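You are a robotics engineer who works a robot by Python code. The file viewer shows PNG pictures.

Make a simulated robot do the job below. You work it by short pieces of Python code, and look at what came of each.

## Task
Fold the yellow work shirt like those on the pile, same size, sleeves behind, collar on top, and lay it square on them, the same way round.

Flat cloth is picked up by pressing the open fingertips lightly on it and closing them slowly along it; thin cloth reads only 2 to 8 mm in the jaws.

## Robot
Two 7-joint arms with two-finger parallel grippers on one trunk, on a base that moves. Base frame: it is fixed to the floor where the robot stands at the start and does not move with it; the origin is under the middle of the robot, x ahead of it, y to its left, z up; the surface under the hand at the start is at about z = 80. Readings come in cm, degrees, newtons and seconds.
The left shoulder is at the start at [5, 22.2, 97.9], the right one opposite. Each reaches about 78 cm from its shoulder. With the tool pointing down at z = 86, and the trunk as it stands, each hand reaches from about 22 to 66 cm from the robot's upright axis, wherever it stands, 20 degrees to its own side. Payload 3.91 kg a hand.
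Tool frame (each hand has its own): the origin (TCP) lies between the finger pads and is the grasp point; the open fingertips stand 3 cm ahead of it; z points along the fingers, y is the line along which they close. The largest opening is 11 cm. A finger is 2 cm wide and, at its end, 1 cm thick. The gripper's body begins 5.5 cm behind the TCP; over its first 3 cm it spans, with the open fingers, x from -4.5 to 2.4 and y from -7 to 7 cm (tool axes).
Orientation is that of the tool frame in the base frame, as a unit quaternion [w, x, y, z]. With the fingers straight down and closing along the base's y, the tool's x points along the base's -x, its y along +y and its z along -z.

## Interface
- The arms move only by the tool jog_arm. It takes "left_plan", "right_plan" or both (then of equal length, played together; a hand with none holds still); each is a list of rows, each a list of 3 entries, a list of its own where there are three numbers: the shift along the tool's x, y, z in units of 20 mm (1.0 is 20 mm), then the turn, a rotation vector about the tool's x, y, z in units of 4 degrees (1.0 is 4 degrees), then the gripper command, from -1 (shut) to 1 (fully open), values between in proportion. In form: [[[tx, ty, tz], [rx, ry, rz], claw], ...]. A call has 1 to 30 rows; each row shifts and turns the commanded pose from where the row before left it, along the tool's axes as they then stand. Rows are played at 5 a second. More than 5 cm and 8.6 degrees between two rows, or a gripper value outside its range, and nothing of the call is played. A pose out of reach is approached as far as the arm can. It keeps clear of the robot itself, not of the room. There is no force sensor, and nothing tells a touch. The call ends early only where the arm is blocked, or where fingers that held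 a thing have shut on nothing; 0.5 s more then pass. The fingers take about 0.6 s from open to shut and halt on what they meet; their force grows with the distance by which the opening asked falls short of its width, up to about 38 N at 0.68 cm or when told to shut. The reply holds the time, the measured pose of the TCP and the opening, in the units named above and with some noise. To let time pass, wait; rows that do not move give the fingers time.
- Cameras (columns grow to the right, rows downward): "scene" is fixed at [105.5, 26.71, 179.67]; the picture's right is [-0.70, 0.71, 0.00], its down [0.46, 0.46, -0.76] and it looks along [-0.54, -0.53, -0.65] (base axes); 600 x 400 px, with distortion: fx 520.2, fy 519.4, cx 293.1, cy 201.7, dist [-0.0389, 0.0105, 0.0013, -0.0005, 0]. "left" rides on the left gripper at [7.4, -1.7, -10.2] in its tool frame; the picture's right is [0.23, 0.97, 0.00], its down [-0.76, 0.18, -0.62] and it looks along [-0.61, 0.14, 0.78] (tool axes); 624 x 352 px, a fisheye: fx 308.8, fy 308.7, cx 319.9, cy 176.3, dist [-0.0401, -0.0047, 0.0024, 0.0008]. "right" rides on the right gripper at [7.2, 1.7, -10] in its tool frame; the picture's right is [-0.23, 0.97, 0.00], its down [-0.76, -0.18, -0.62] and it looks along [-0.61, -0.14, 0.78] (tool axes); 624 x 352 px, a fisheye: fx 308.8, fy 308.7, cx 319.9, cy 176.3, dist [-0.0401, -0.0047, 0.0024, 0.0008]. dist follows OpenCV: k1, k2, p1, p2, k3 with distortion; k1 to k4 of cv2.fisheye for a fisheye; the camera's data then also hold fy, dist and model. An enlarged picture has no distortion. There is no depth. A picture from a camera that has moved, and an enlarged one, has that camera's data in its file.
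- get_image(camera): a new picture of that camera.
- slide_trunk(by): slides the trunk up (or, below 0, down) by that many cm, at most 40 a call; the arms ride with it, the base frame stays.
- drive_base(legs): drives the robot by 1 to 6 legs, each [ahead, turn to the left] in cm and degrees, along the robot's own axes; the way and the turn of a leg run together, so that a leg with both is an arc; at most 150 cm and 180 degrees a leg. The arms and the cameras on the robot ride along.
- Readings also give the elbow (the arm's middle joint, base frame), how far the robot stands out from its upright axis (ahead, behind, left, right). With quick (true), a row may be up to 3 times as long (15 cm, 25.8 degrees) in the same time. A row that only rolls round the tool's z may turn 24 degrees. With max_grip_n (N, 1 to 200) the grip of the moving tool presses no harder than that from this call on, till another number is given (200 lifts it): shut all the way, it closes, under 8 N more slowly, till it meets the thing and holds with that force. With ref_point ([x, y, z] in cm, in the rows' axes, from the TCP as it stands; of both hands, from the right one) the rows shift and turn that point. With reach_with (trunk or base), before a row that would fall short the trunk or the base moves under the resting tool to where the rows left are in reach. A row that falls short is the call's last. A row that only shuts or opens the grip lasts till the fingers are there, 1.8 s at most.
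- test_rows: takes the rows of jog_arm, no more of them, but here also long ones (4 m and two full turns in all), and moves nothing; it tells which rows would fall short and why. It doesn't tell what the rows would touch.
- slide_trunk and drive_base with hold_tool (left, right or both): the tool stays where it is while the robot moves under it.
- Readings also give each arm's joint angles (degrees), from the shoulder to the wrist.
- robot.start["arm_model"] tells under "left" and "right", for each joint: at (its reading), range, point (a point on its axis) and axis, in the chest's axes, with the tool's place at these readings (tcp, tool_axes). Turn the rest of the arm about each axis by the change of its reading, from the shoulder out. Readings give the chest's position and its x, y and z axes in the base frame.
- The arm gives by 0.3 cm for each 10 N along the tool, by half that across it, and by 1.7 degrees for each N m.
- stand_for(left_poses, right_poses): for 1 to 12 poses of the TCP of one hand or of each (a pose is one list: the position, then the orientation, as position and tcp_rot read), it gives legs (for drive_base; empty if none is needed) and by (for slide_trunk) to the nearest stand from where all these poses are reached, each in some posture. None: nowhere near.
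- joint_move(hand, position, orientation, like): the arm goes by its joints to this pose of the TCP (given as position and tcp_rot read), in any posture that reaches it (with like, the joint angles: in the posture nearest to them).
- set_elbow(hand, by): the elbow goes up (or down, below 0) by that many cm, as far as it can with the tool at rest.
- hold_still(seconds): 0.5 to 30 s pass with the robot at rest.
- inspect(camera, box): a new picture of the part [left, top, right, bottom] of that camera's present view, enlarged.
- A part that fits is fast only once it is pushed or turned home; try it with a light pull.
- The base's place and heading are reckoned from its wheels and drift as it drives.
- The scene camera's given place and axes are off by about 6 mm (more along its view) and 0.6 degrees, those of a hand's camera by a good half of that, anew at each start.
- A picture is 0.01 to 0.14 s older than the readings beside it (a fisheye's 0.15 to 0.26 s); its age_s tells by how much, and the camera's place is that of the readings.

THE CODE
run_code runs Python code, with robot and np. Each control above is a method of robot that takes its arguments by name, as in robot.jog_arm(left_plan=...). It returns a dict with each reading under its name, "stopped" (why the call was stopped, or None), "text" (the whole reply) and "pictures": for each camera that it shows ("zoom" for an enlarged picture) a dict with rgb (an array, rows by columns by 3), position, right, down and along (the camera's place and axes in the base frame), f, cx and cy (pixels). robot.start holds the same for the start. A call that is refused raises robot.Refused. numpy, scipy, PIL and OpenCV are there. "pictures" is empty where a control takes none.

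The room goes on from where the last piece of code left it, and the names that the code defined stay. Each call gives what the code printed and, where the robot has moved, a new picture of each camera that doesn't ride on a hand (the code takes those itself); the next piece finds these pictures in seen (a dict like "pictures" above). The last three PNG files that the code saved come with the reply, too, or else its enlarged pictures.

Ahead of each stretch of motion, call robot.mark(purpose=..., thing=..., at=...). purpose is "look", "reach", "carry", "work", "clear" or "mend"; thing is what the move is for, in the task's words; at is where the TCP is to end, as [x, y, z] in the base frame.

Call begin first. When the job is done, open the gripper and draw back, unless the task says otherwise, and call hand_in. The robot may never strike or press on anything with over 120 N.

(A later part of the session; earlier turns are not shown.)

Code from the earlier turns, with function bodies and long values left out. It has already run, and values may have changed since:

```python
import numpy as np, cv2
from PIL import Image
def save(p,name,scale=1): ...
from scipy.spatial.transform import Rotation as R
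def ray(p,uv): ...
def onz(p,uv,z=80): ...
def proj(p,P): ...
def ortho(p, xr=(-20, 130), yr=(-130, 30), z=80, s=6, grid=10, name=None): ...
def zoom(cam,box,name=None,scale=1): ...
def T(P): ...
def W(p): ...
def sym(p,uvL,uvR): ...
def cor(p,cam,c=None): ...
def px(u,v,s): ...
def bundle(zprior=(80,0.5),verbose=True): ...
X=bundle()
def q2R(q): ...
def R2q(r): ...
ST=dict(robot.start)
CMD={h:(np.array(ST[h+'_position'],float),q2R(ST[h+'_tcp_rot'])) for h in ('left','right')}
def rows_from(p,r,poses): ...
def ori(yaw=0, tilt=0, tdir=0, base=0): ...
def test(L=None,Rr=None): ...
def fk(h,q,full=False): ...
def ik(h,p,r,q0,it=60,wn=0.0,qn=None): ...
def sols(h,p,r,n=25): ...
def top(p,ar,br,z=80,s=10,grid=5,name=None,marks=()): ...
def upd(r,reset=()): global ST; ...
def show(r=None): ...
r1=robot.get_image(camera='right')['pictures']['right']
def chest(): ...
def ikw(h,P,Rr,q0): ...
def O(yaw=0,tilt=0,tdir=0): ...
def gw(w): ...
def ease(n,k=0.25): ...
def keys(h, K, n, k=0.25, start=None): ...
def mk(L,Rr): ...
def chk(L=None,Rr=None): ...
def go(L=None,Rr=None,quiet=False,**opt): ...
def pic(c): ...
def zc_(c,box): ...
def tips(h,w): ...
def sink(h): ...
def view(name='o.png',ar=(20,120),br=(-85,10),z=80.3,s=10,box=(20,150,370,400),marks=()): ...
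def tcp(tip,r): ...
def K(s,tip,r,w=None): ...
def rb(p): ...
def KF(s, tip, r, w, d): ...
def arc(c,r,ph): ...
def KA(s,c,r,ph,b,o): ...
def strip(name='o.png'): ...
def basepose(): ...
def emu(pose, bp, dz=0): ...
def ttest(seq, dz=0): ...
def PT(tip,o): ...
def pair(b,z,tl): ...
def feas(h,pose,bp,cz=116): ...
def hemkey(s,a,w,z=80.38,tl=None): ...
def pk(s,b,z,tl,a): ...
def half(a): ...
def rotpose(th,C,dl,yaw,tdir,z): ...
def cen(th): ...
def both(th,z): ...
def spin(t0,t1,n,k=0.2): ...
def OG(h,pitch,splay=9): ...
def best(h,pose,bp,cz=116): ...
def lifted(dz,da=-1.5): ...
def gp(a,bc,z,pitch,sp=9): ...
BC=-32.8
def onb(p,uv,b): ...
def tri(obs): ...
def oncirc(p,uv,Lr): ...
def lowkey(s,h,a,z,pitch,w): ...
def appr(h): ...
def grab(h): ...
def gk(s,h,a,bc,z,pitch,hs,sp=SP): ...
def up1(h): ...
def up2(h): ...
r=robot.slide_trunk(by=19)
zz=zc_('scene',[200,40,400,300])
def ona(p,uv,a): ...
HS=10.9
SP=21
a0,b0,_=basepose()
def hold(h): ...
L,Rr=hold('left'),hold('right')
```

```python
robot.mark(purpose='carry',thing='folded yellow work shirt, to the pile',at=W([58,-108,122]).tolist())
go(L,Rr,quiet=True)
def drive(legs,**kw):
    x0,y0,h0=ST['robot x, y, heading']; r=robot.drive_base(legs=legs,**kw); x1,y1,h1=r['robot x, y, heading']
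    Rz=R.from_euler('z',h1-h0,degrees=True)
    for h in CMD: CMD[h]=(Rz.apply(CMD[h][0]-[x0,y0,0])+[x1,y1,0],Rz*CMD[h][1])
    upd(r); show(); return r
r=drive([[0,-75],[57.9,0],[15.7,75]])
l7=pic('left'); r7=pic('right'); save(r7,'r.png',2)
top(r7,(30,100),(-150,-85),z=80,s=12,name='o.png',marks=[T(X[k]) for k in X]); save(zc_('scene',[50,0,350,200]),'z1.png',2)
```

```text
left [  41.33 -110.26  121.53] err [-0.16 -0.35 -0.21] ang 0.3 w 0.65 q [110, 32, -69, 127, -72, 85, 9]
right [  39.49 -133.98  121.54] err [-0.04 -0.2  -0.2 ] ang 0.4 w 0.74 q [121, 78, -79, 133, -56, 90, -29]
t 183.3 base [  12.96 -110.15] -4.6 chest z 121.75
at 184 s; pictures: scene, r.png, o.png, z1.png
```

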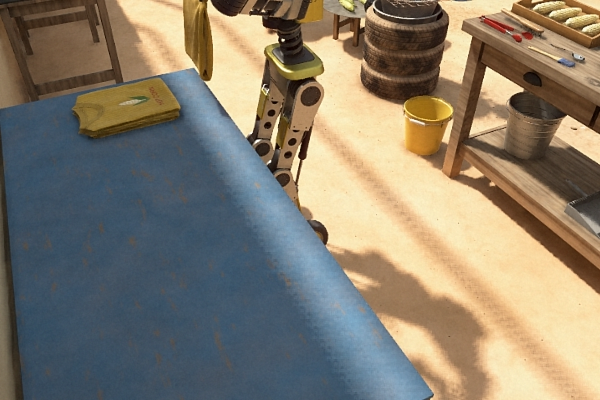

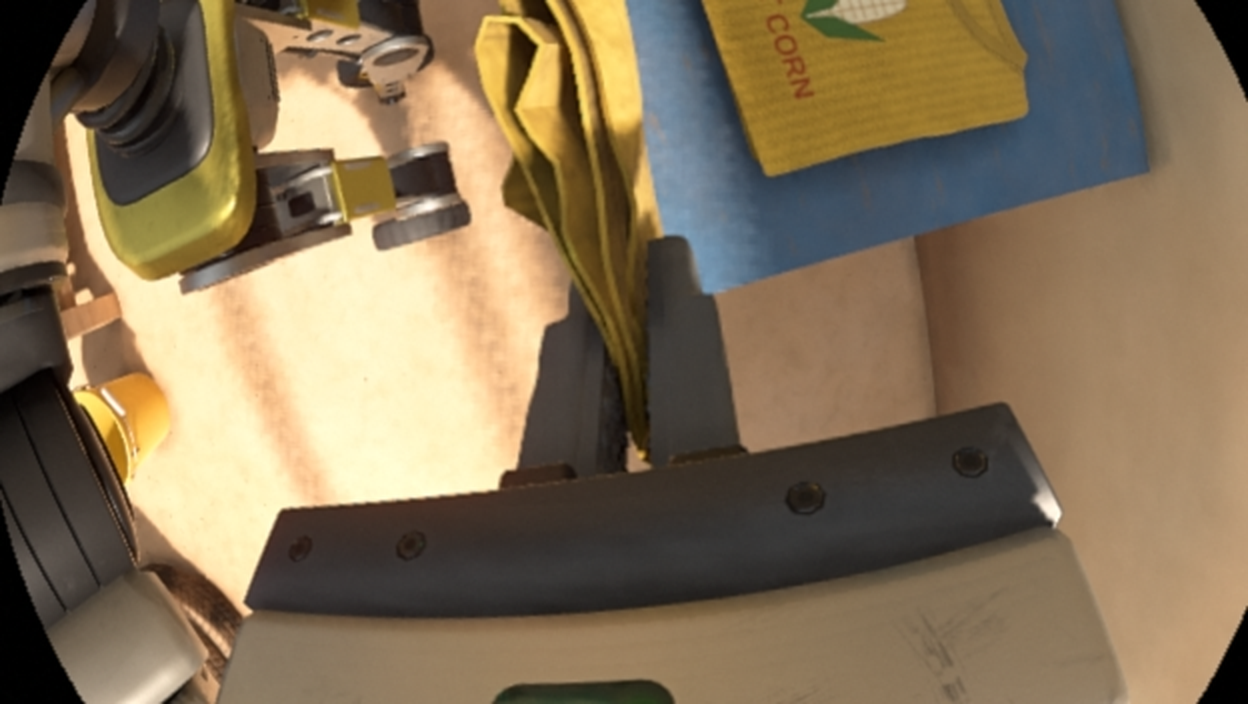

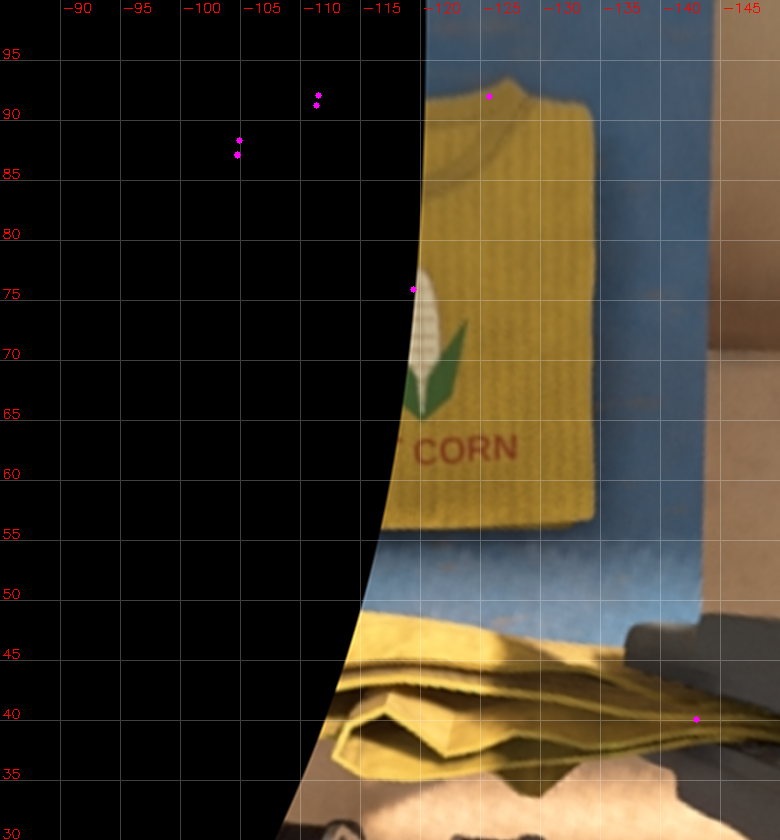

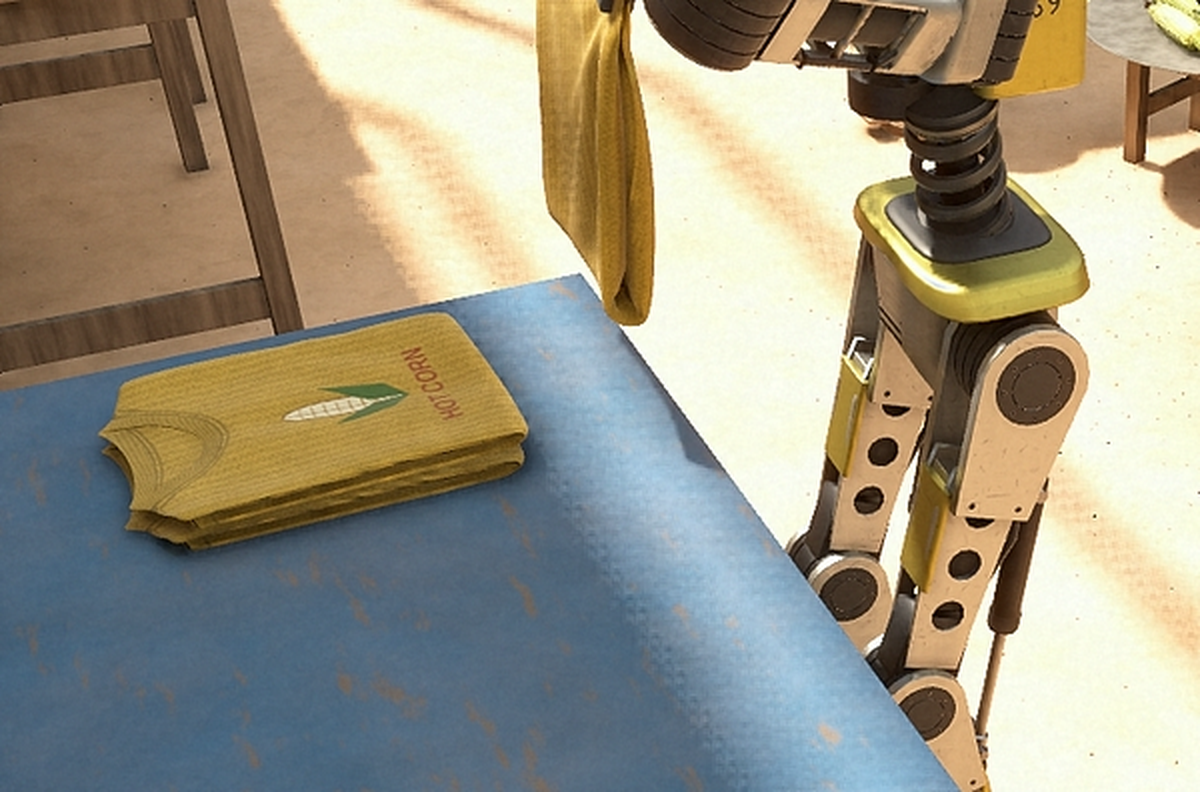

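```python
def torobot(P):
    x,y,hd=ST['robot x, y, heading']; return R.from_euler('z',-hd,degrees=True).apply(np.array(P)-[x,y,0])
print('wheel',torobot(onz(r7,[px(385,250,2),px(468,222,2),px(375,225,2),px(425,240,2)],14)))
print('knee',torobot(onz(r7,[px(455,190,2),px(448,145,2)],50)))
save(l7,'l.png',2)
a_=top(l7,(50,100),(-140,-98),z=83.7,s=16); b_=top(r7,(50,100),(-140,-98),z=83.7,s=16)
Image.fromarray(np.hstack([a_,b_])).save('o.png')
```

```text
wheel [[-10.48 -20.42  14.  ]
 [  7.59 -19.75  14.  ]
 [-11.21 -14.94  14.  ]
 [ -1.77 -20.83  14.  ]]
knee [[ 12.9  -14.37  50.  ]
 [ 13.38  -8.    50.  ]]
at 184 s; pictures: l.png, o.png
```

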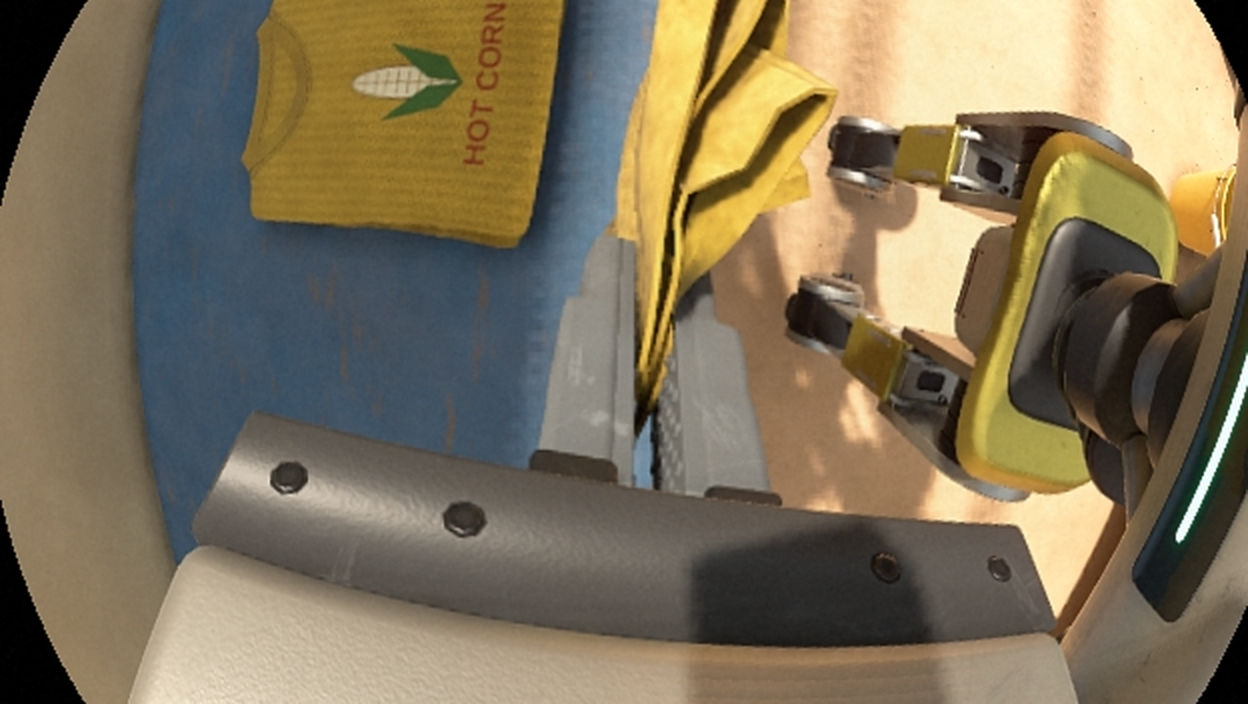

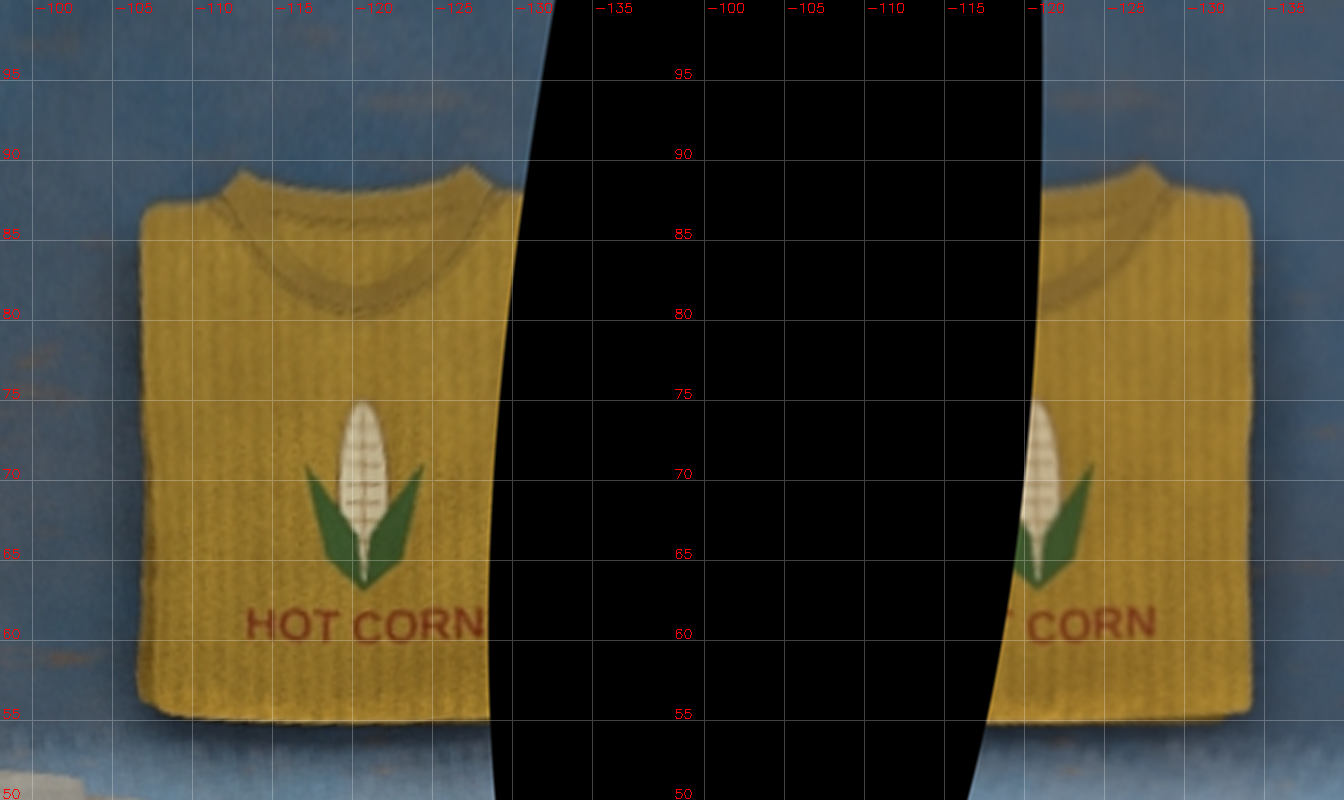

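```python
robot.mark(purpose='carry',thing='folded yellow work shirt, to the pile',at=W([58.5,-108.5,121.7]).tolist())
r=drive([[17.3,5.4]])
l8=pic('left'); r8=pic('right'); save(l8,'l.png',2)
a_=top(l8,(50,100),(-140,-98),z=83.7,s=16); b_=top(r8,(50,100),(-140,-98),z=83.7,s=16)
Image.fromarray(np.hstack([a_,b_])).save('o.png'); zz=zc_('scene',[50,0,260,150]); save(zz,'z1.png',2)
```

```text
STOPPED stopped in leg 1: the robot was blocked (the scanner: something stands in the base's way); the commanded pose is now the measured one
left [  56.88 -108.26  121.5 ] err [-0.02 -0.58 -0.24] ang 0.3 w 0.65 q [110, 32, -69, 127, -72, 85, 9]
right [  57.14 -132.02  121.52] err [ 0.07 -0.39 -0.22] ang 0.3 w 0.74 q [121, 78, -79, 133, -56, 90, -29]
t 189.8 base [  28.5  -110.46] 0.5 chest z 121.75
at 190 s; pictures: scene, l.png, o.png, z1.png
```

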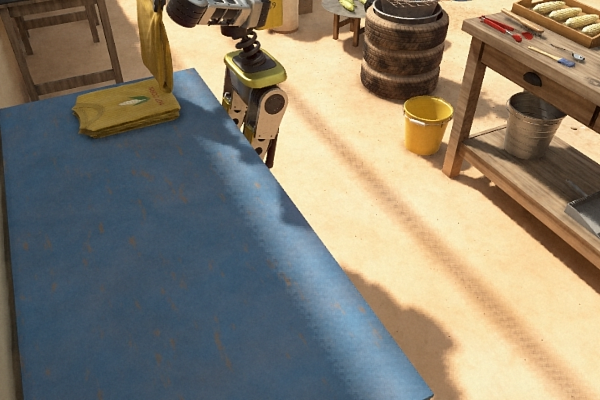

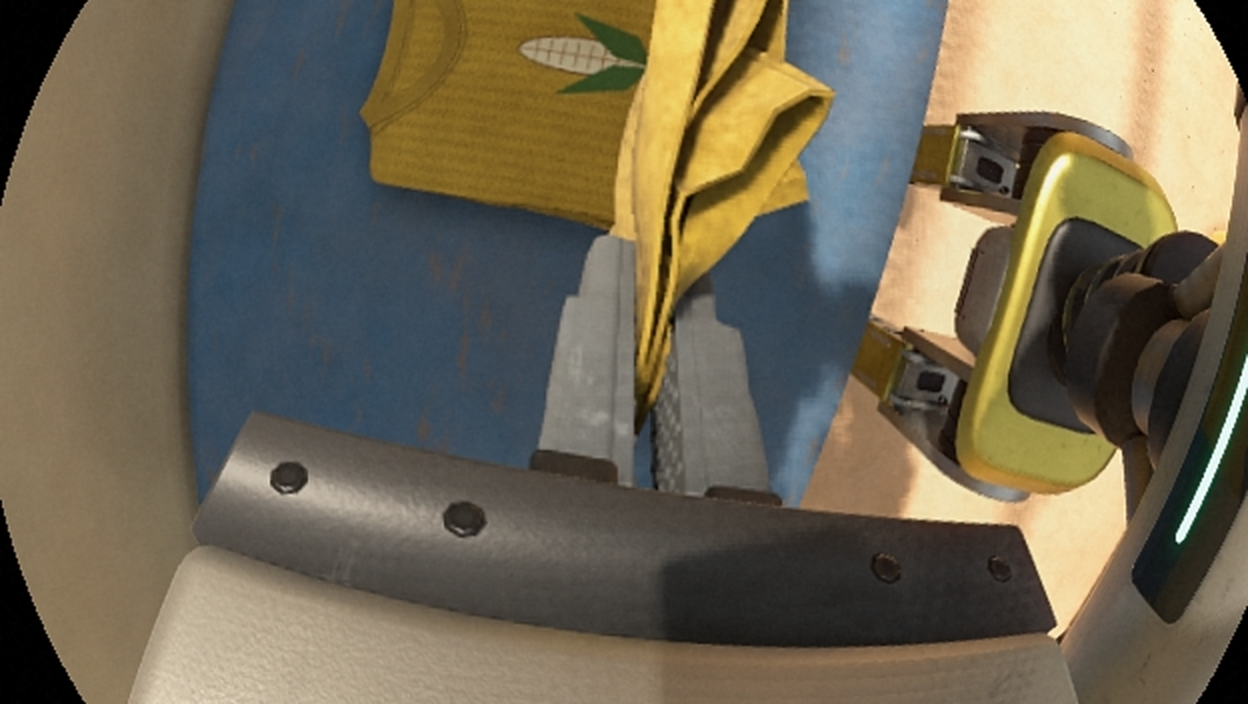

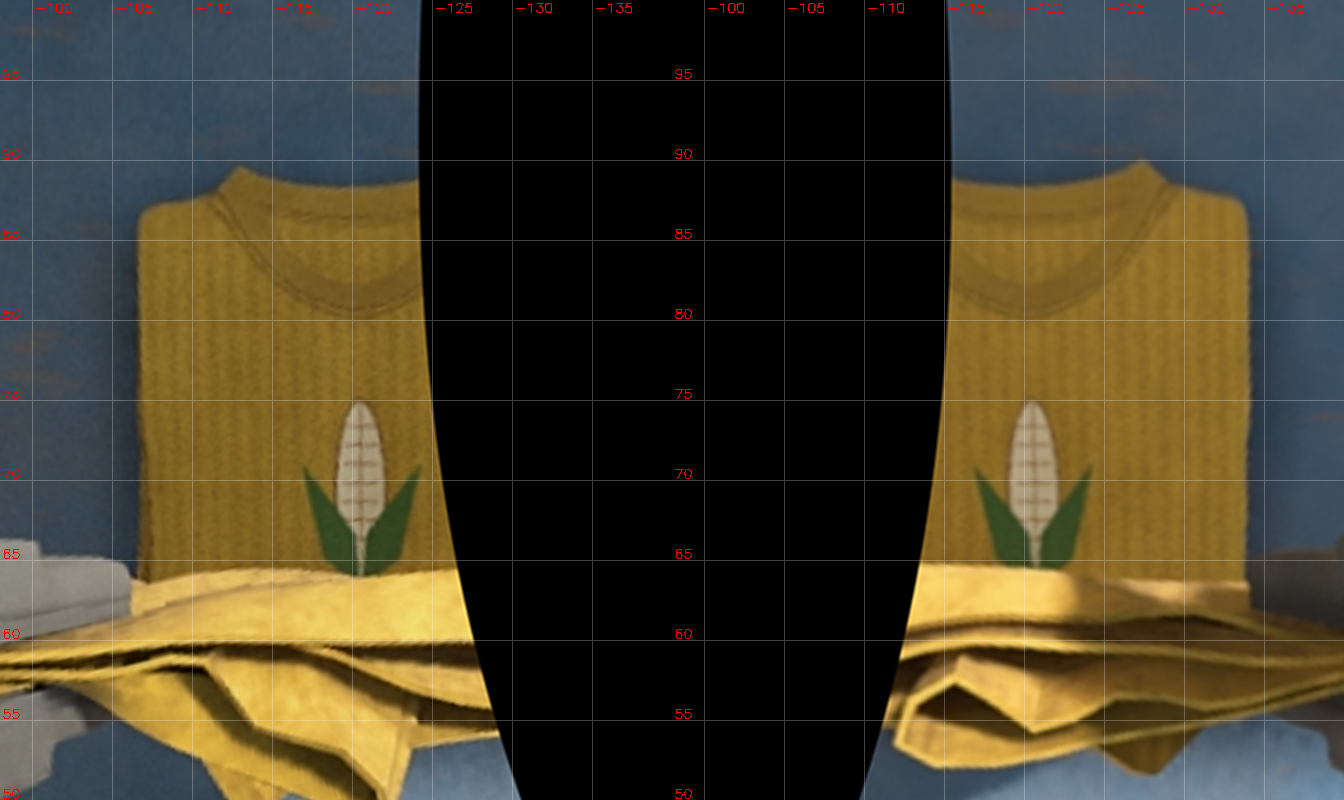

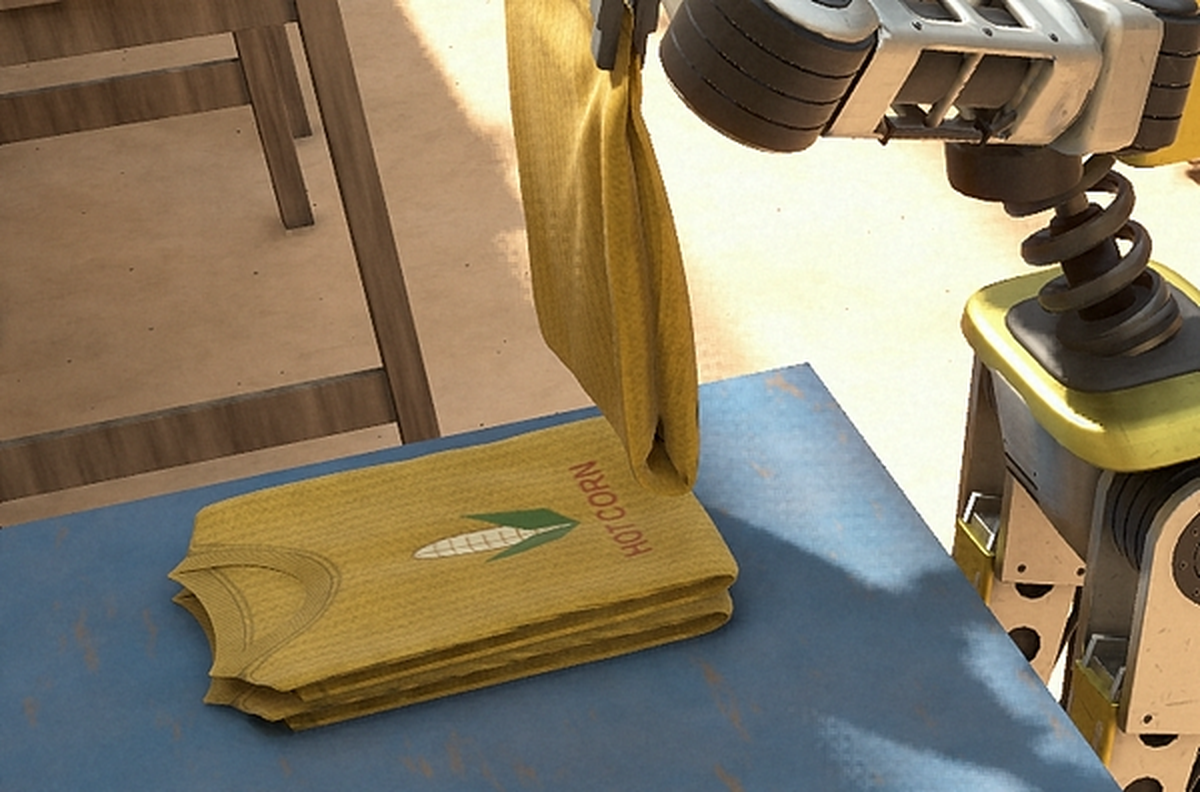

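```python
upd(ST,('left','right'))
z9=zc_('scene',[130,30,200,120]); save(z9,'z1.png',2)
# offset between wheel-reckoned frame and the scene camera's frame, from the logo
tipO=T(onz(l8,[px(519,48,2)],83.7))[0]; tipS=T(onz(zz,[px(413,556,2)],83.7))[0]; print('corn',tipO,tipS,tri([(l7,px(351,83,2)),(l8,px(519,48,2))]))
print('left fingertip in scene',T(onz(zz,[px(606,68,2)],118.7)),'told',np.mean(tips('left',0.7),0))
for b in (-104.5,-105.5): print(b,onb(zz,[px(668,494,2),px(632,465,2),px(699,460,2),px(738,572,2)],b))
print('right bottom',onb(zz,[px(543,335,2)],-132))
for pt in (-10,-14,-17):
    ex=[gp(55,-120.3,114,10,SP),gp(62,-120.3,108,8,SP),gp(72,-120.3,98,0,SP),gp(83.6,-120.3,86.3,pt,SP)]
    print(pt,robot.test_rows(**mk([e[0]+(-1,) for e in ex],[e[1]+(-1,) for e in ex]))['text'])
```

```text
corn [  74.94 -120.39   83.7 ] [  76.08 -117.87   83.7 ] (array([  74.91, -120.5 ,   83.84]), [0.13, 0.13])
left fingertip in scene [[  58.9  -107.32  118.7 ]] told [  57.47 -109.33  118.76]
-104.5 [[  60.25 -104.5    91.42]
 [  62.24 -104.5    94.03]
 [  57.83 -104.5    93.37]
 [  56.46 -104.5    84.52]]
-105.5 [[  60.06 -105.5    90.88]
 [  62.07 -105.5    93.5 ]
 [  57.63 -105.5    92.84]
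 [  56.25 -105.5    83.94]]
right bottom [[  62.19 -132.     91.27]]
-10 every row is in reach
-14 left hand would fall short: row 4 (row 4: the arm is stretched; short by 0.4 cm and 0.0 degrees; the last pose is in reach with the trunk moved by -5.0 cm; with reach_with the robot looks for a place from which the rows are in reach)
-17 left hand would fall short: row 4 (row 4: the arm is stretched; short by 1.3 cm and 1.0 degrees; the last pose is in reach with the trunk moved by -10.0 cm; with reach_with the robot looks for a place from which the rows are in reach)
at 190 s; pictures: scene, z1.png
```

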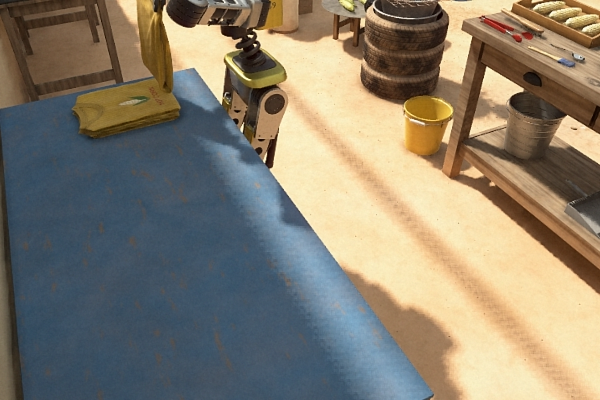

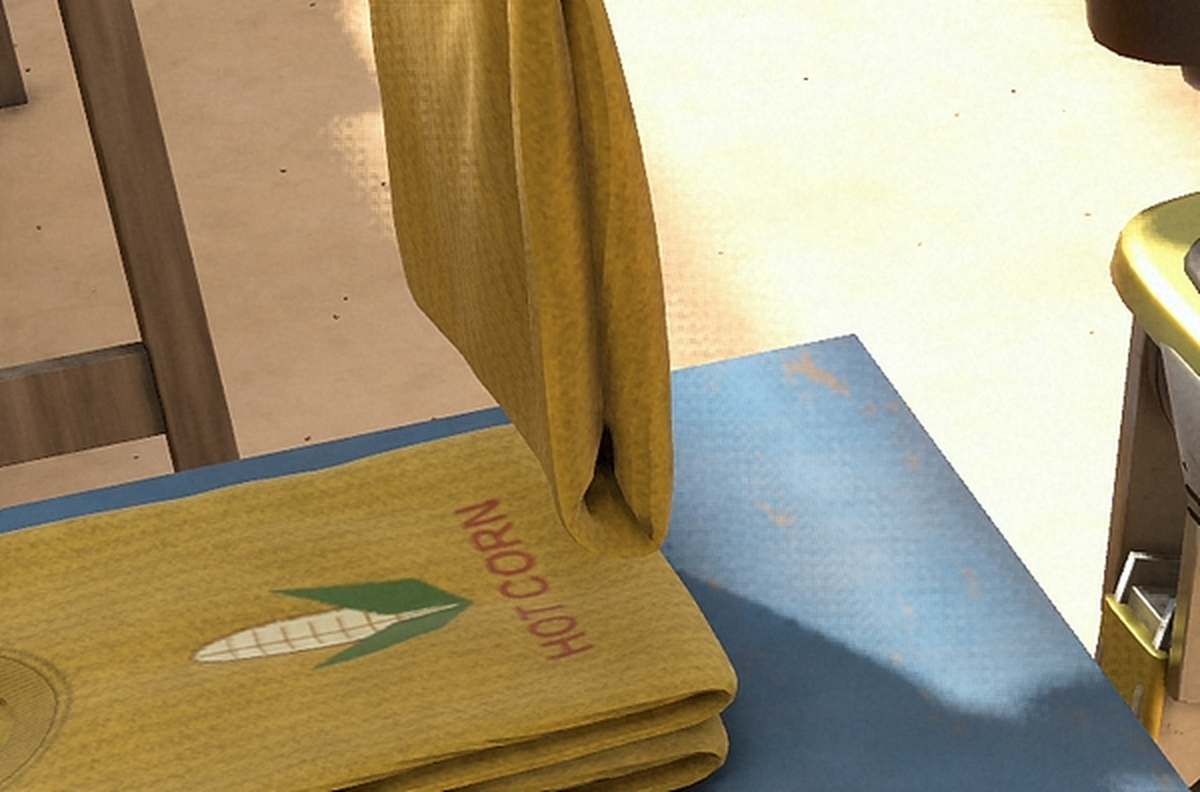

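```python
PB=-120.3
robot.mark(purpose='carry',thing='folded yellow work shirt, onto the pile',at=gp(84,PB,86.3,-15,SP)[0][0].tolist())
def set1(h): return keys(h,[gk(1,h,54.3,PB,118.8,11,HS,SP)],6,k=0.4)
L,Rr=set1('left'),set1('right')
if chk(L,Rr):
    go(L,Rr,quiet=True); cz=ST['chest position'][2]
    r=robot.slide_trunk(by=-6); upd(r)
    for h in CMD: CMD[h]=(CMD[h][0]+[0,0,r['chest position'][2]-cz],CMD[h][1])
    show()
z9=zc_('scene',[130,55,200,135]); save(z9,'z1.png',2); save(pic('left'),'l.png',2); save(pic('right'),'r.png',2)
```

```text
{'left_plan': (np.float64(0.7), np.float64(0.3)), 'right_plan': (np.float64(0.8), np.float64(0.2))}
every row is in reach
left [  53.76 -108.35  115.61] err [-0.   -0.03  0.06] ang 0.2 w 0.65 q [112, 31, -67, 131, -69, 84, 15]
right [  53.78 -132.22  115.57] err [0.02 0.05 0.02] ang 0.2 w 0.74 q [124, 81, -78, 137, -51, 92, -26]
t 192.6 base [  28.5  -110.46] 0.5 chest z 115.75
at 193 s; pictures: scene, z1.png, l.png, r.png
```

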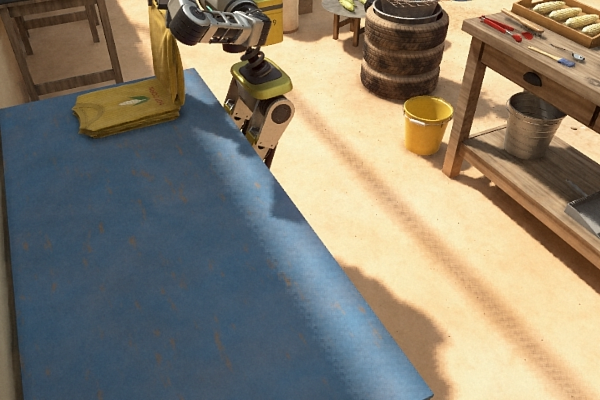

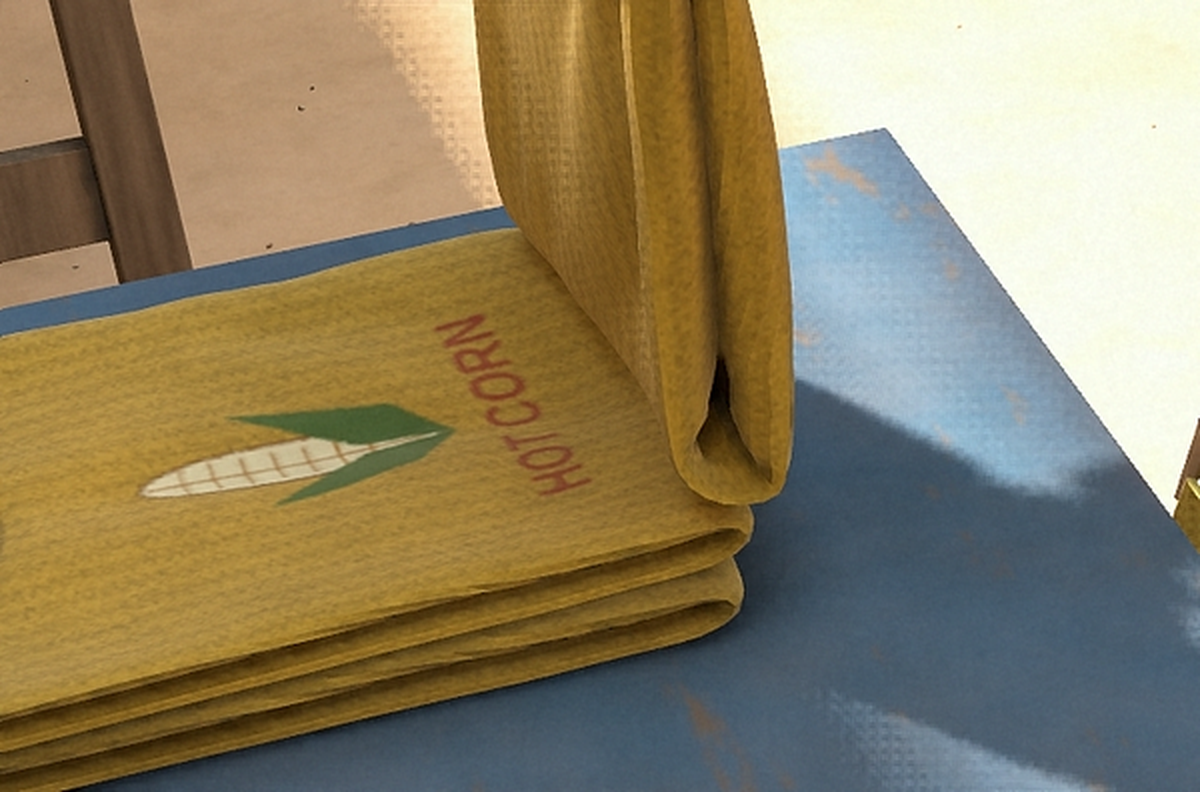

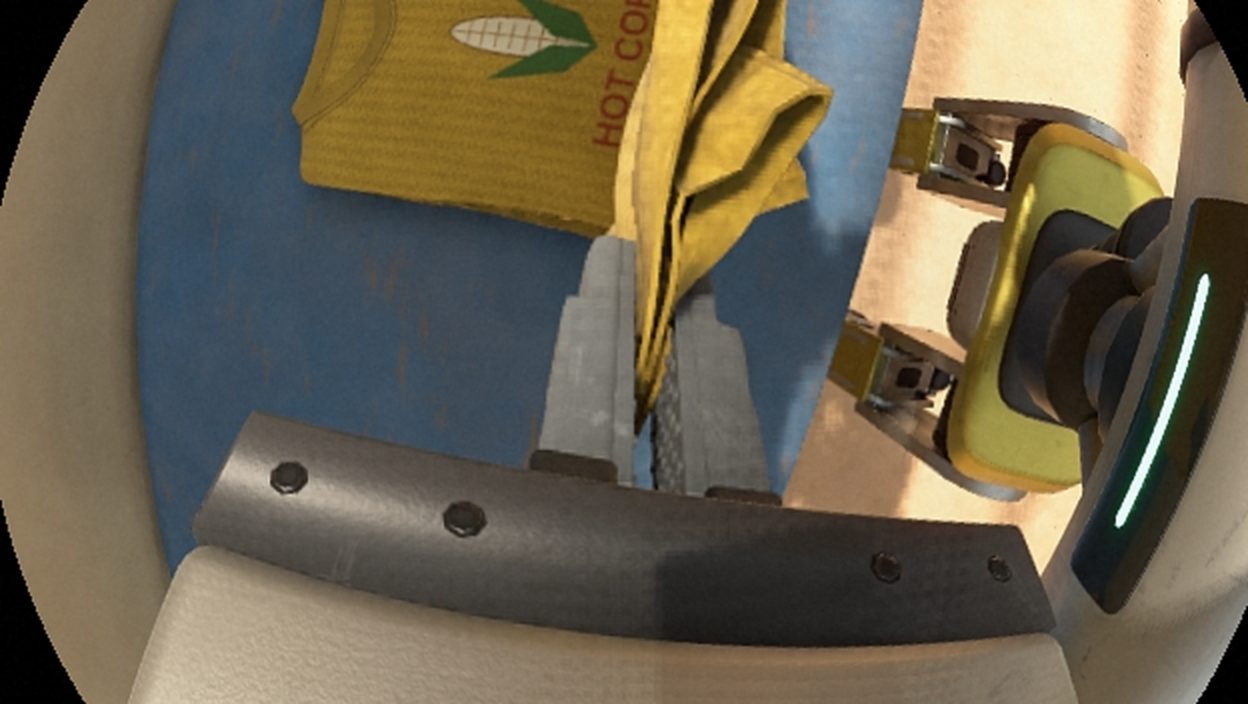

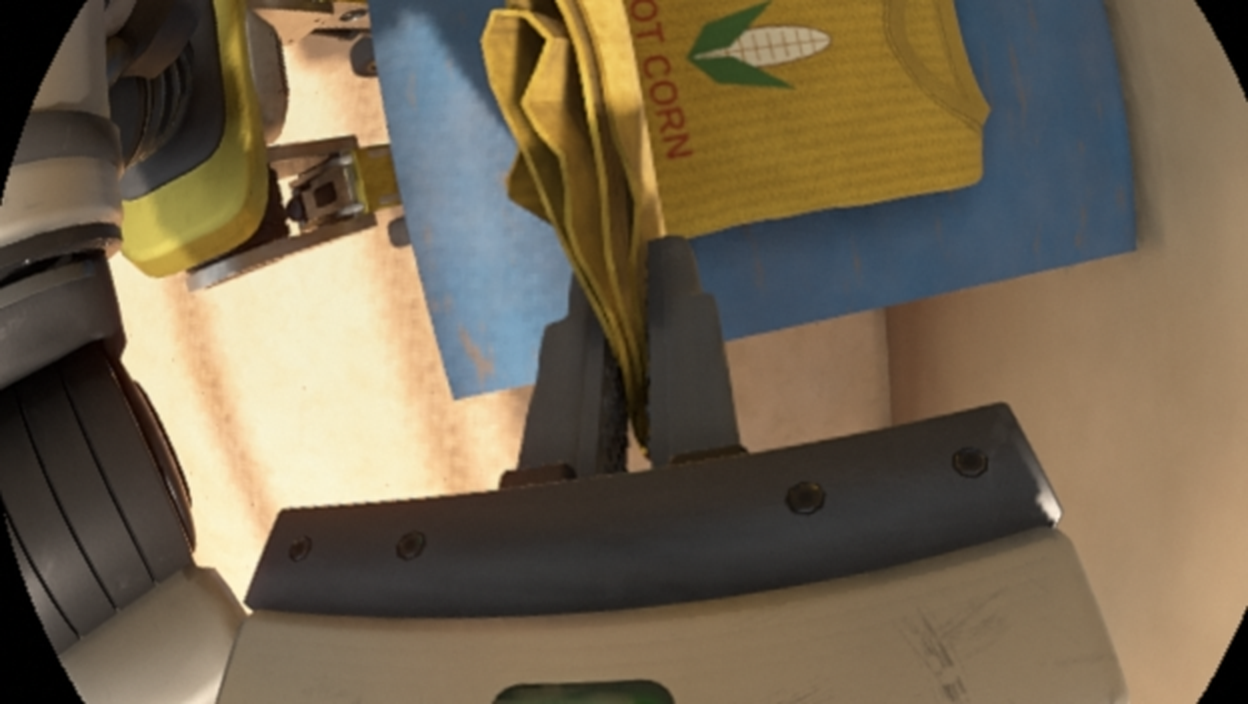

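```python
def lay1(h): return keys(h,[gk(0.15,h,55.2,PB,111.7,11,HS,SP),gk(0.45,h,58.8,PB,109.3,9,HS,SP),gk(1,h,66,PB,103,3,HS,SP)],14,k=0.25)
L,Rr=lay1('left'),lay1('right')
if chk(L,Rr): go(L,Rr)
z9=zc_('scene',[100,55,200,140]); save(z9,'z1.png',2); save(pic('left'),'l.png',2); save(pic('right'),'r.png',2)
```

```text
{'left_plan': (np.float64(1.6), np.float64(1.0)), 'right_plan': (np.float64(1.6), np.float64(1.0))}
every row is in reach
left [  65.82 -108.33  105.8 ] err [-0.03 -0.    0.  ] ang 0.4 w 0.65 q [94, 32, -79, 114, -82, 79, -9]
right [  65.84 -132.27  105.77] err [-0.01  0.01 -0.03] ang 0.1 w 0.74 q [104, 70, -90, 119, -68, 81, -40]
t 196.2 base [  28.5  -110.46] 0.5 chest z 115.75
at 196 s; pictures: scene, z1.png, l.png, r.png
```

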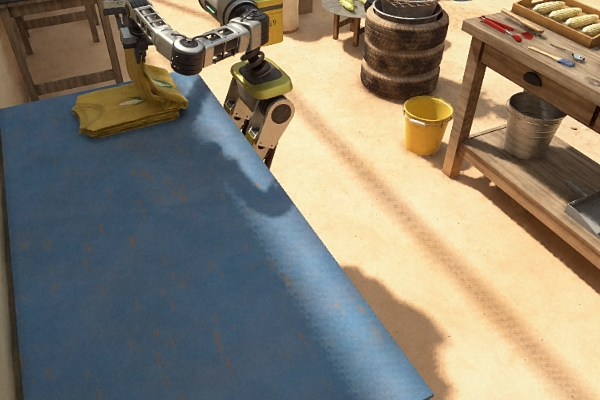

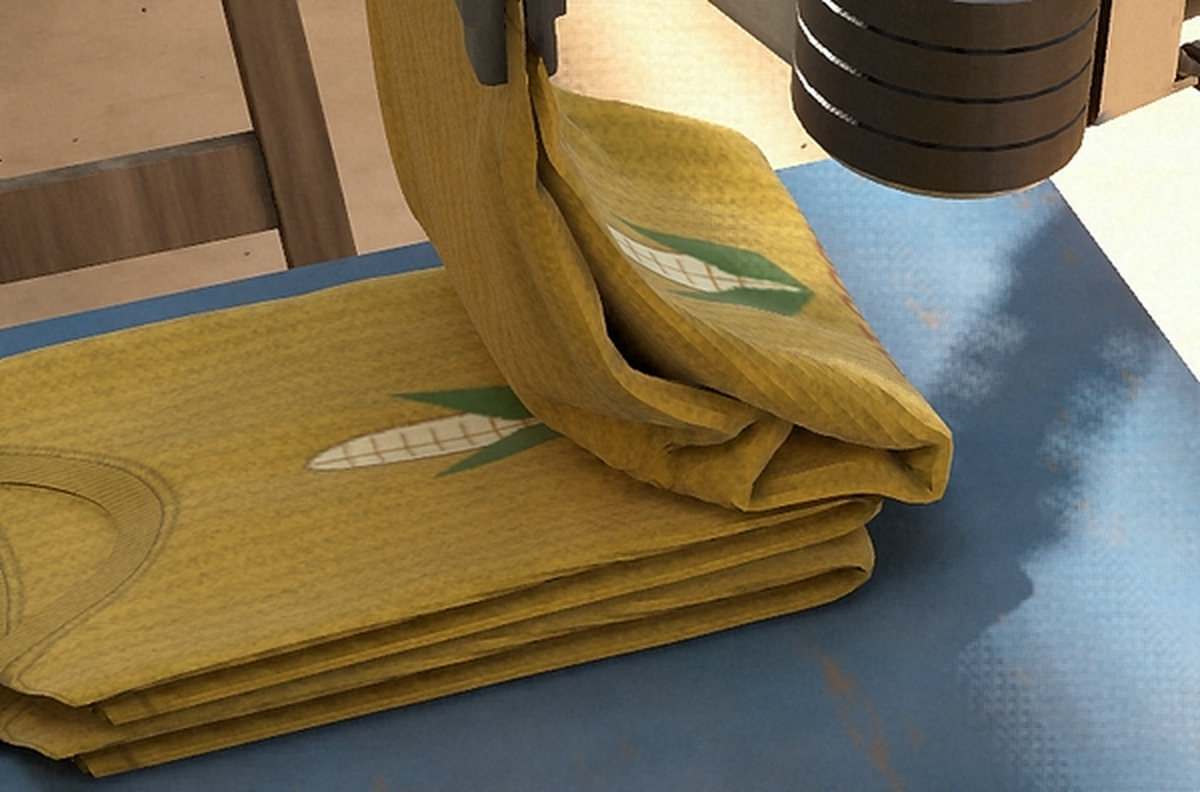

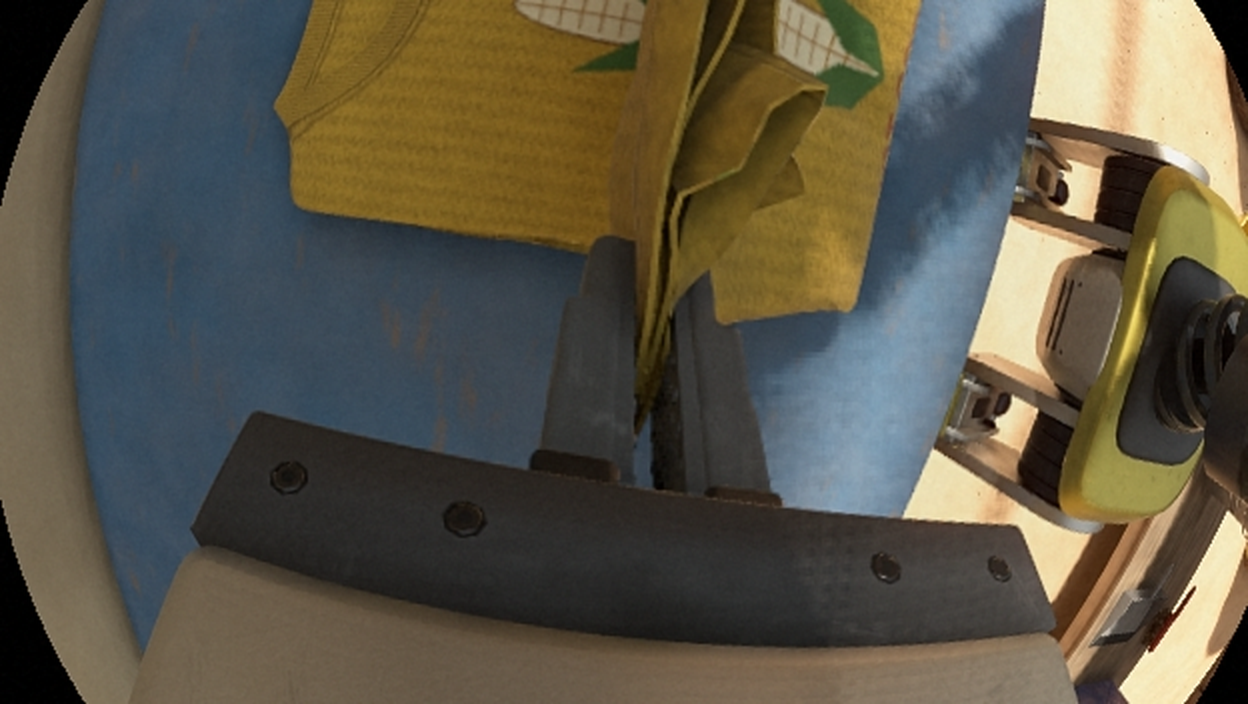

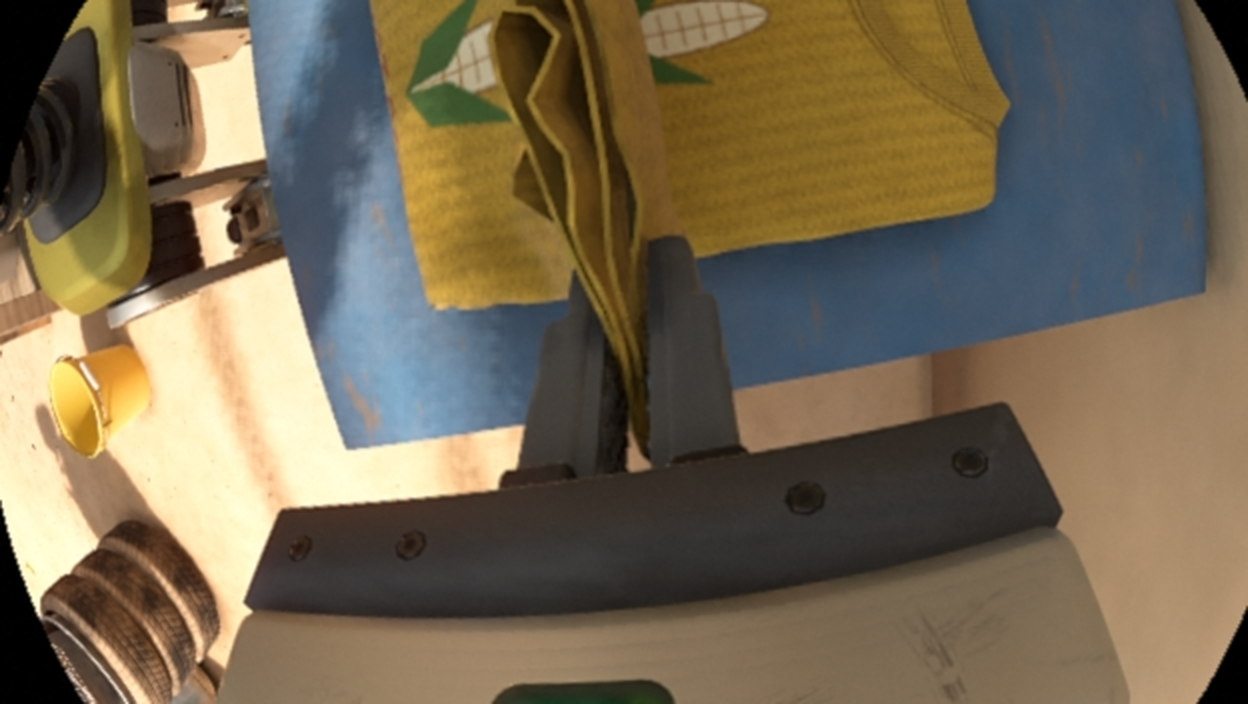

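```python
def lay2(h): return keys(h,[gk(0.4,h,70.5,PB,101.3,0,HS,SP),gk(1,h,76,PB,96.3,-6,HS,SP)],10,k=0.25)
L,Rr=lay2('left'),lay2('right')
if chk(L,Rr): go(L,Rr)
z9=zc_('scene',[90,55,200,140]); save(z9,'z1.png',2); save(pic('left'),'l.png',2); save(pic('right'),'r.png',2)
```

```text
{'left_plan': (np.float64(1.6), np.float64(1.2)), 'right_plan': (np.float64(1.6), np.float64(1.2))}
every row is in reach
left [  76.22 -108.4    99.06] err [-0.07 -0.07 -0.03] ang 0.3 w 0.65 q [86, 23, -82, 81, -79, 81, -32]
right [  76.24 -132.25   99.03] err [-0.06  0.03 -0.06] ang 0.3 w 0.74 q [95, 52, -95, 88, -67, 81, -54]
t 198.9 base [  28.5  -110.46] 0.5 chest z 115.76
at 199 s; pictures: scene, z1.png, l.png, r.png
```

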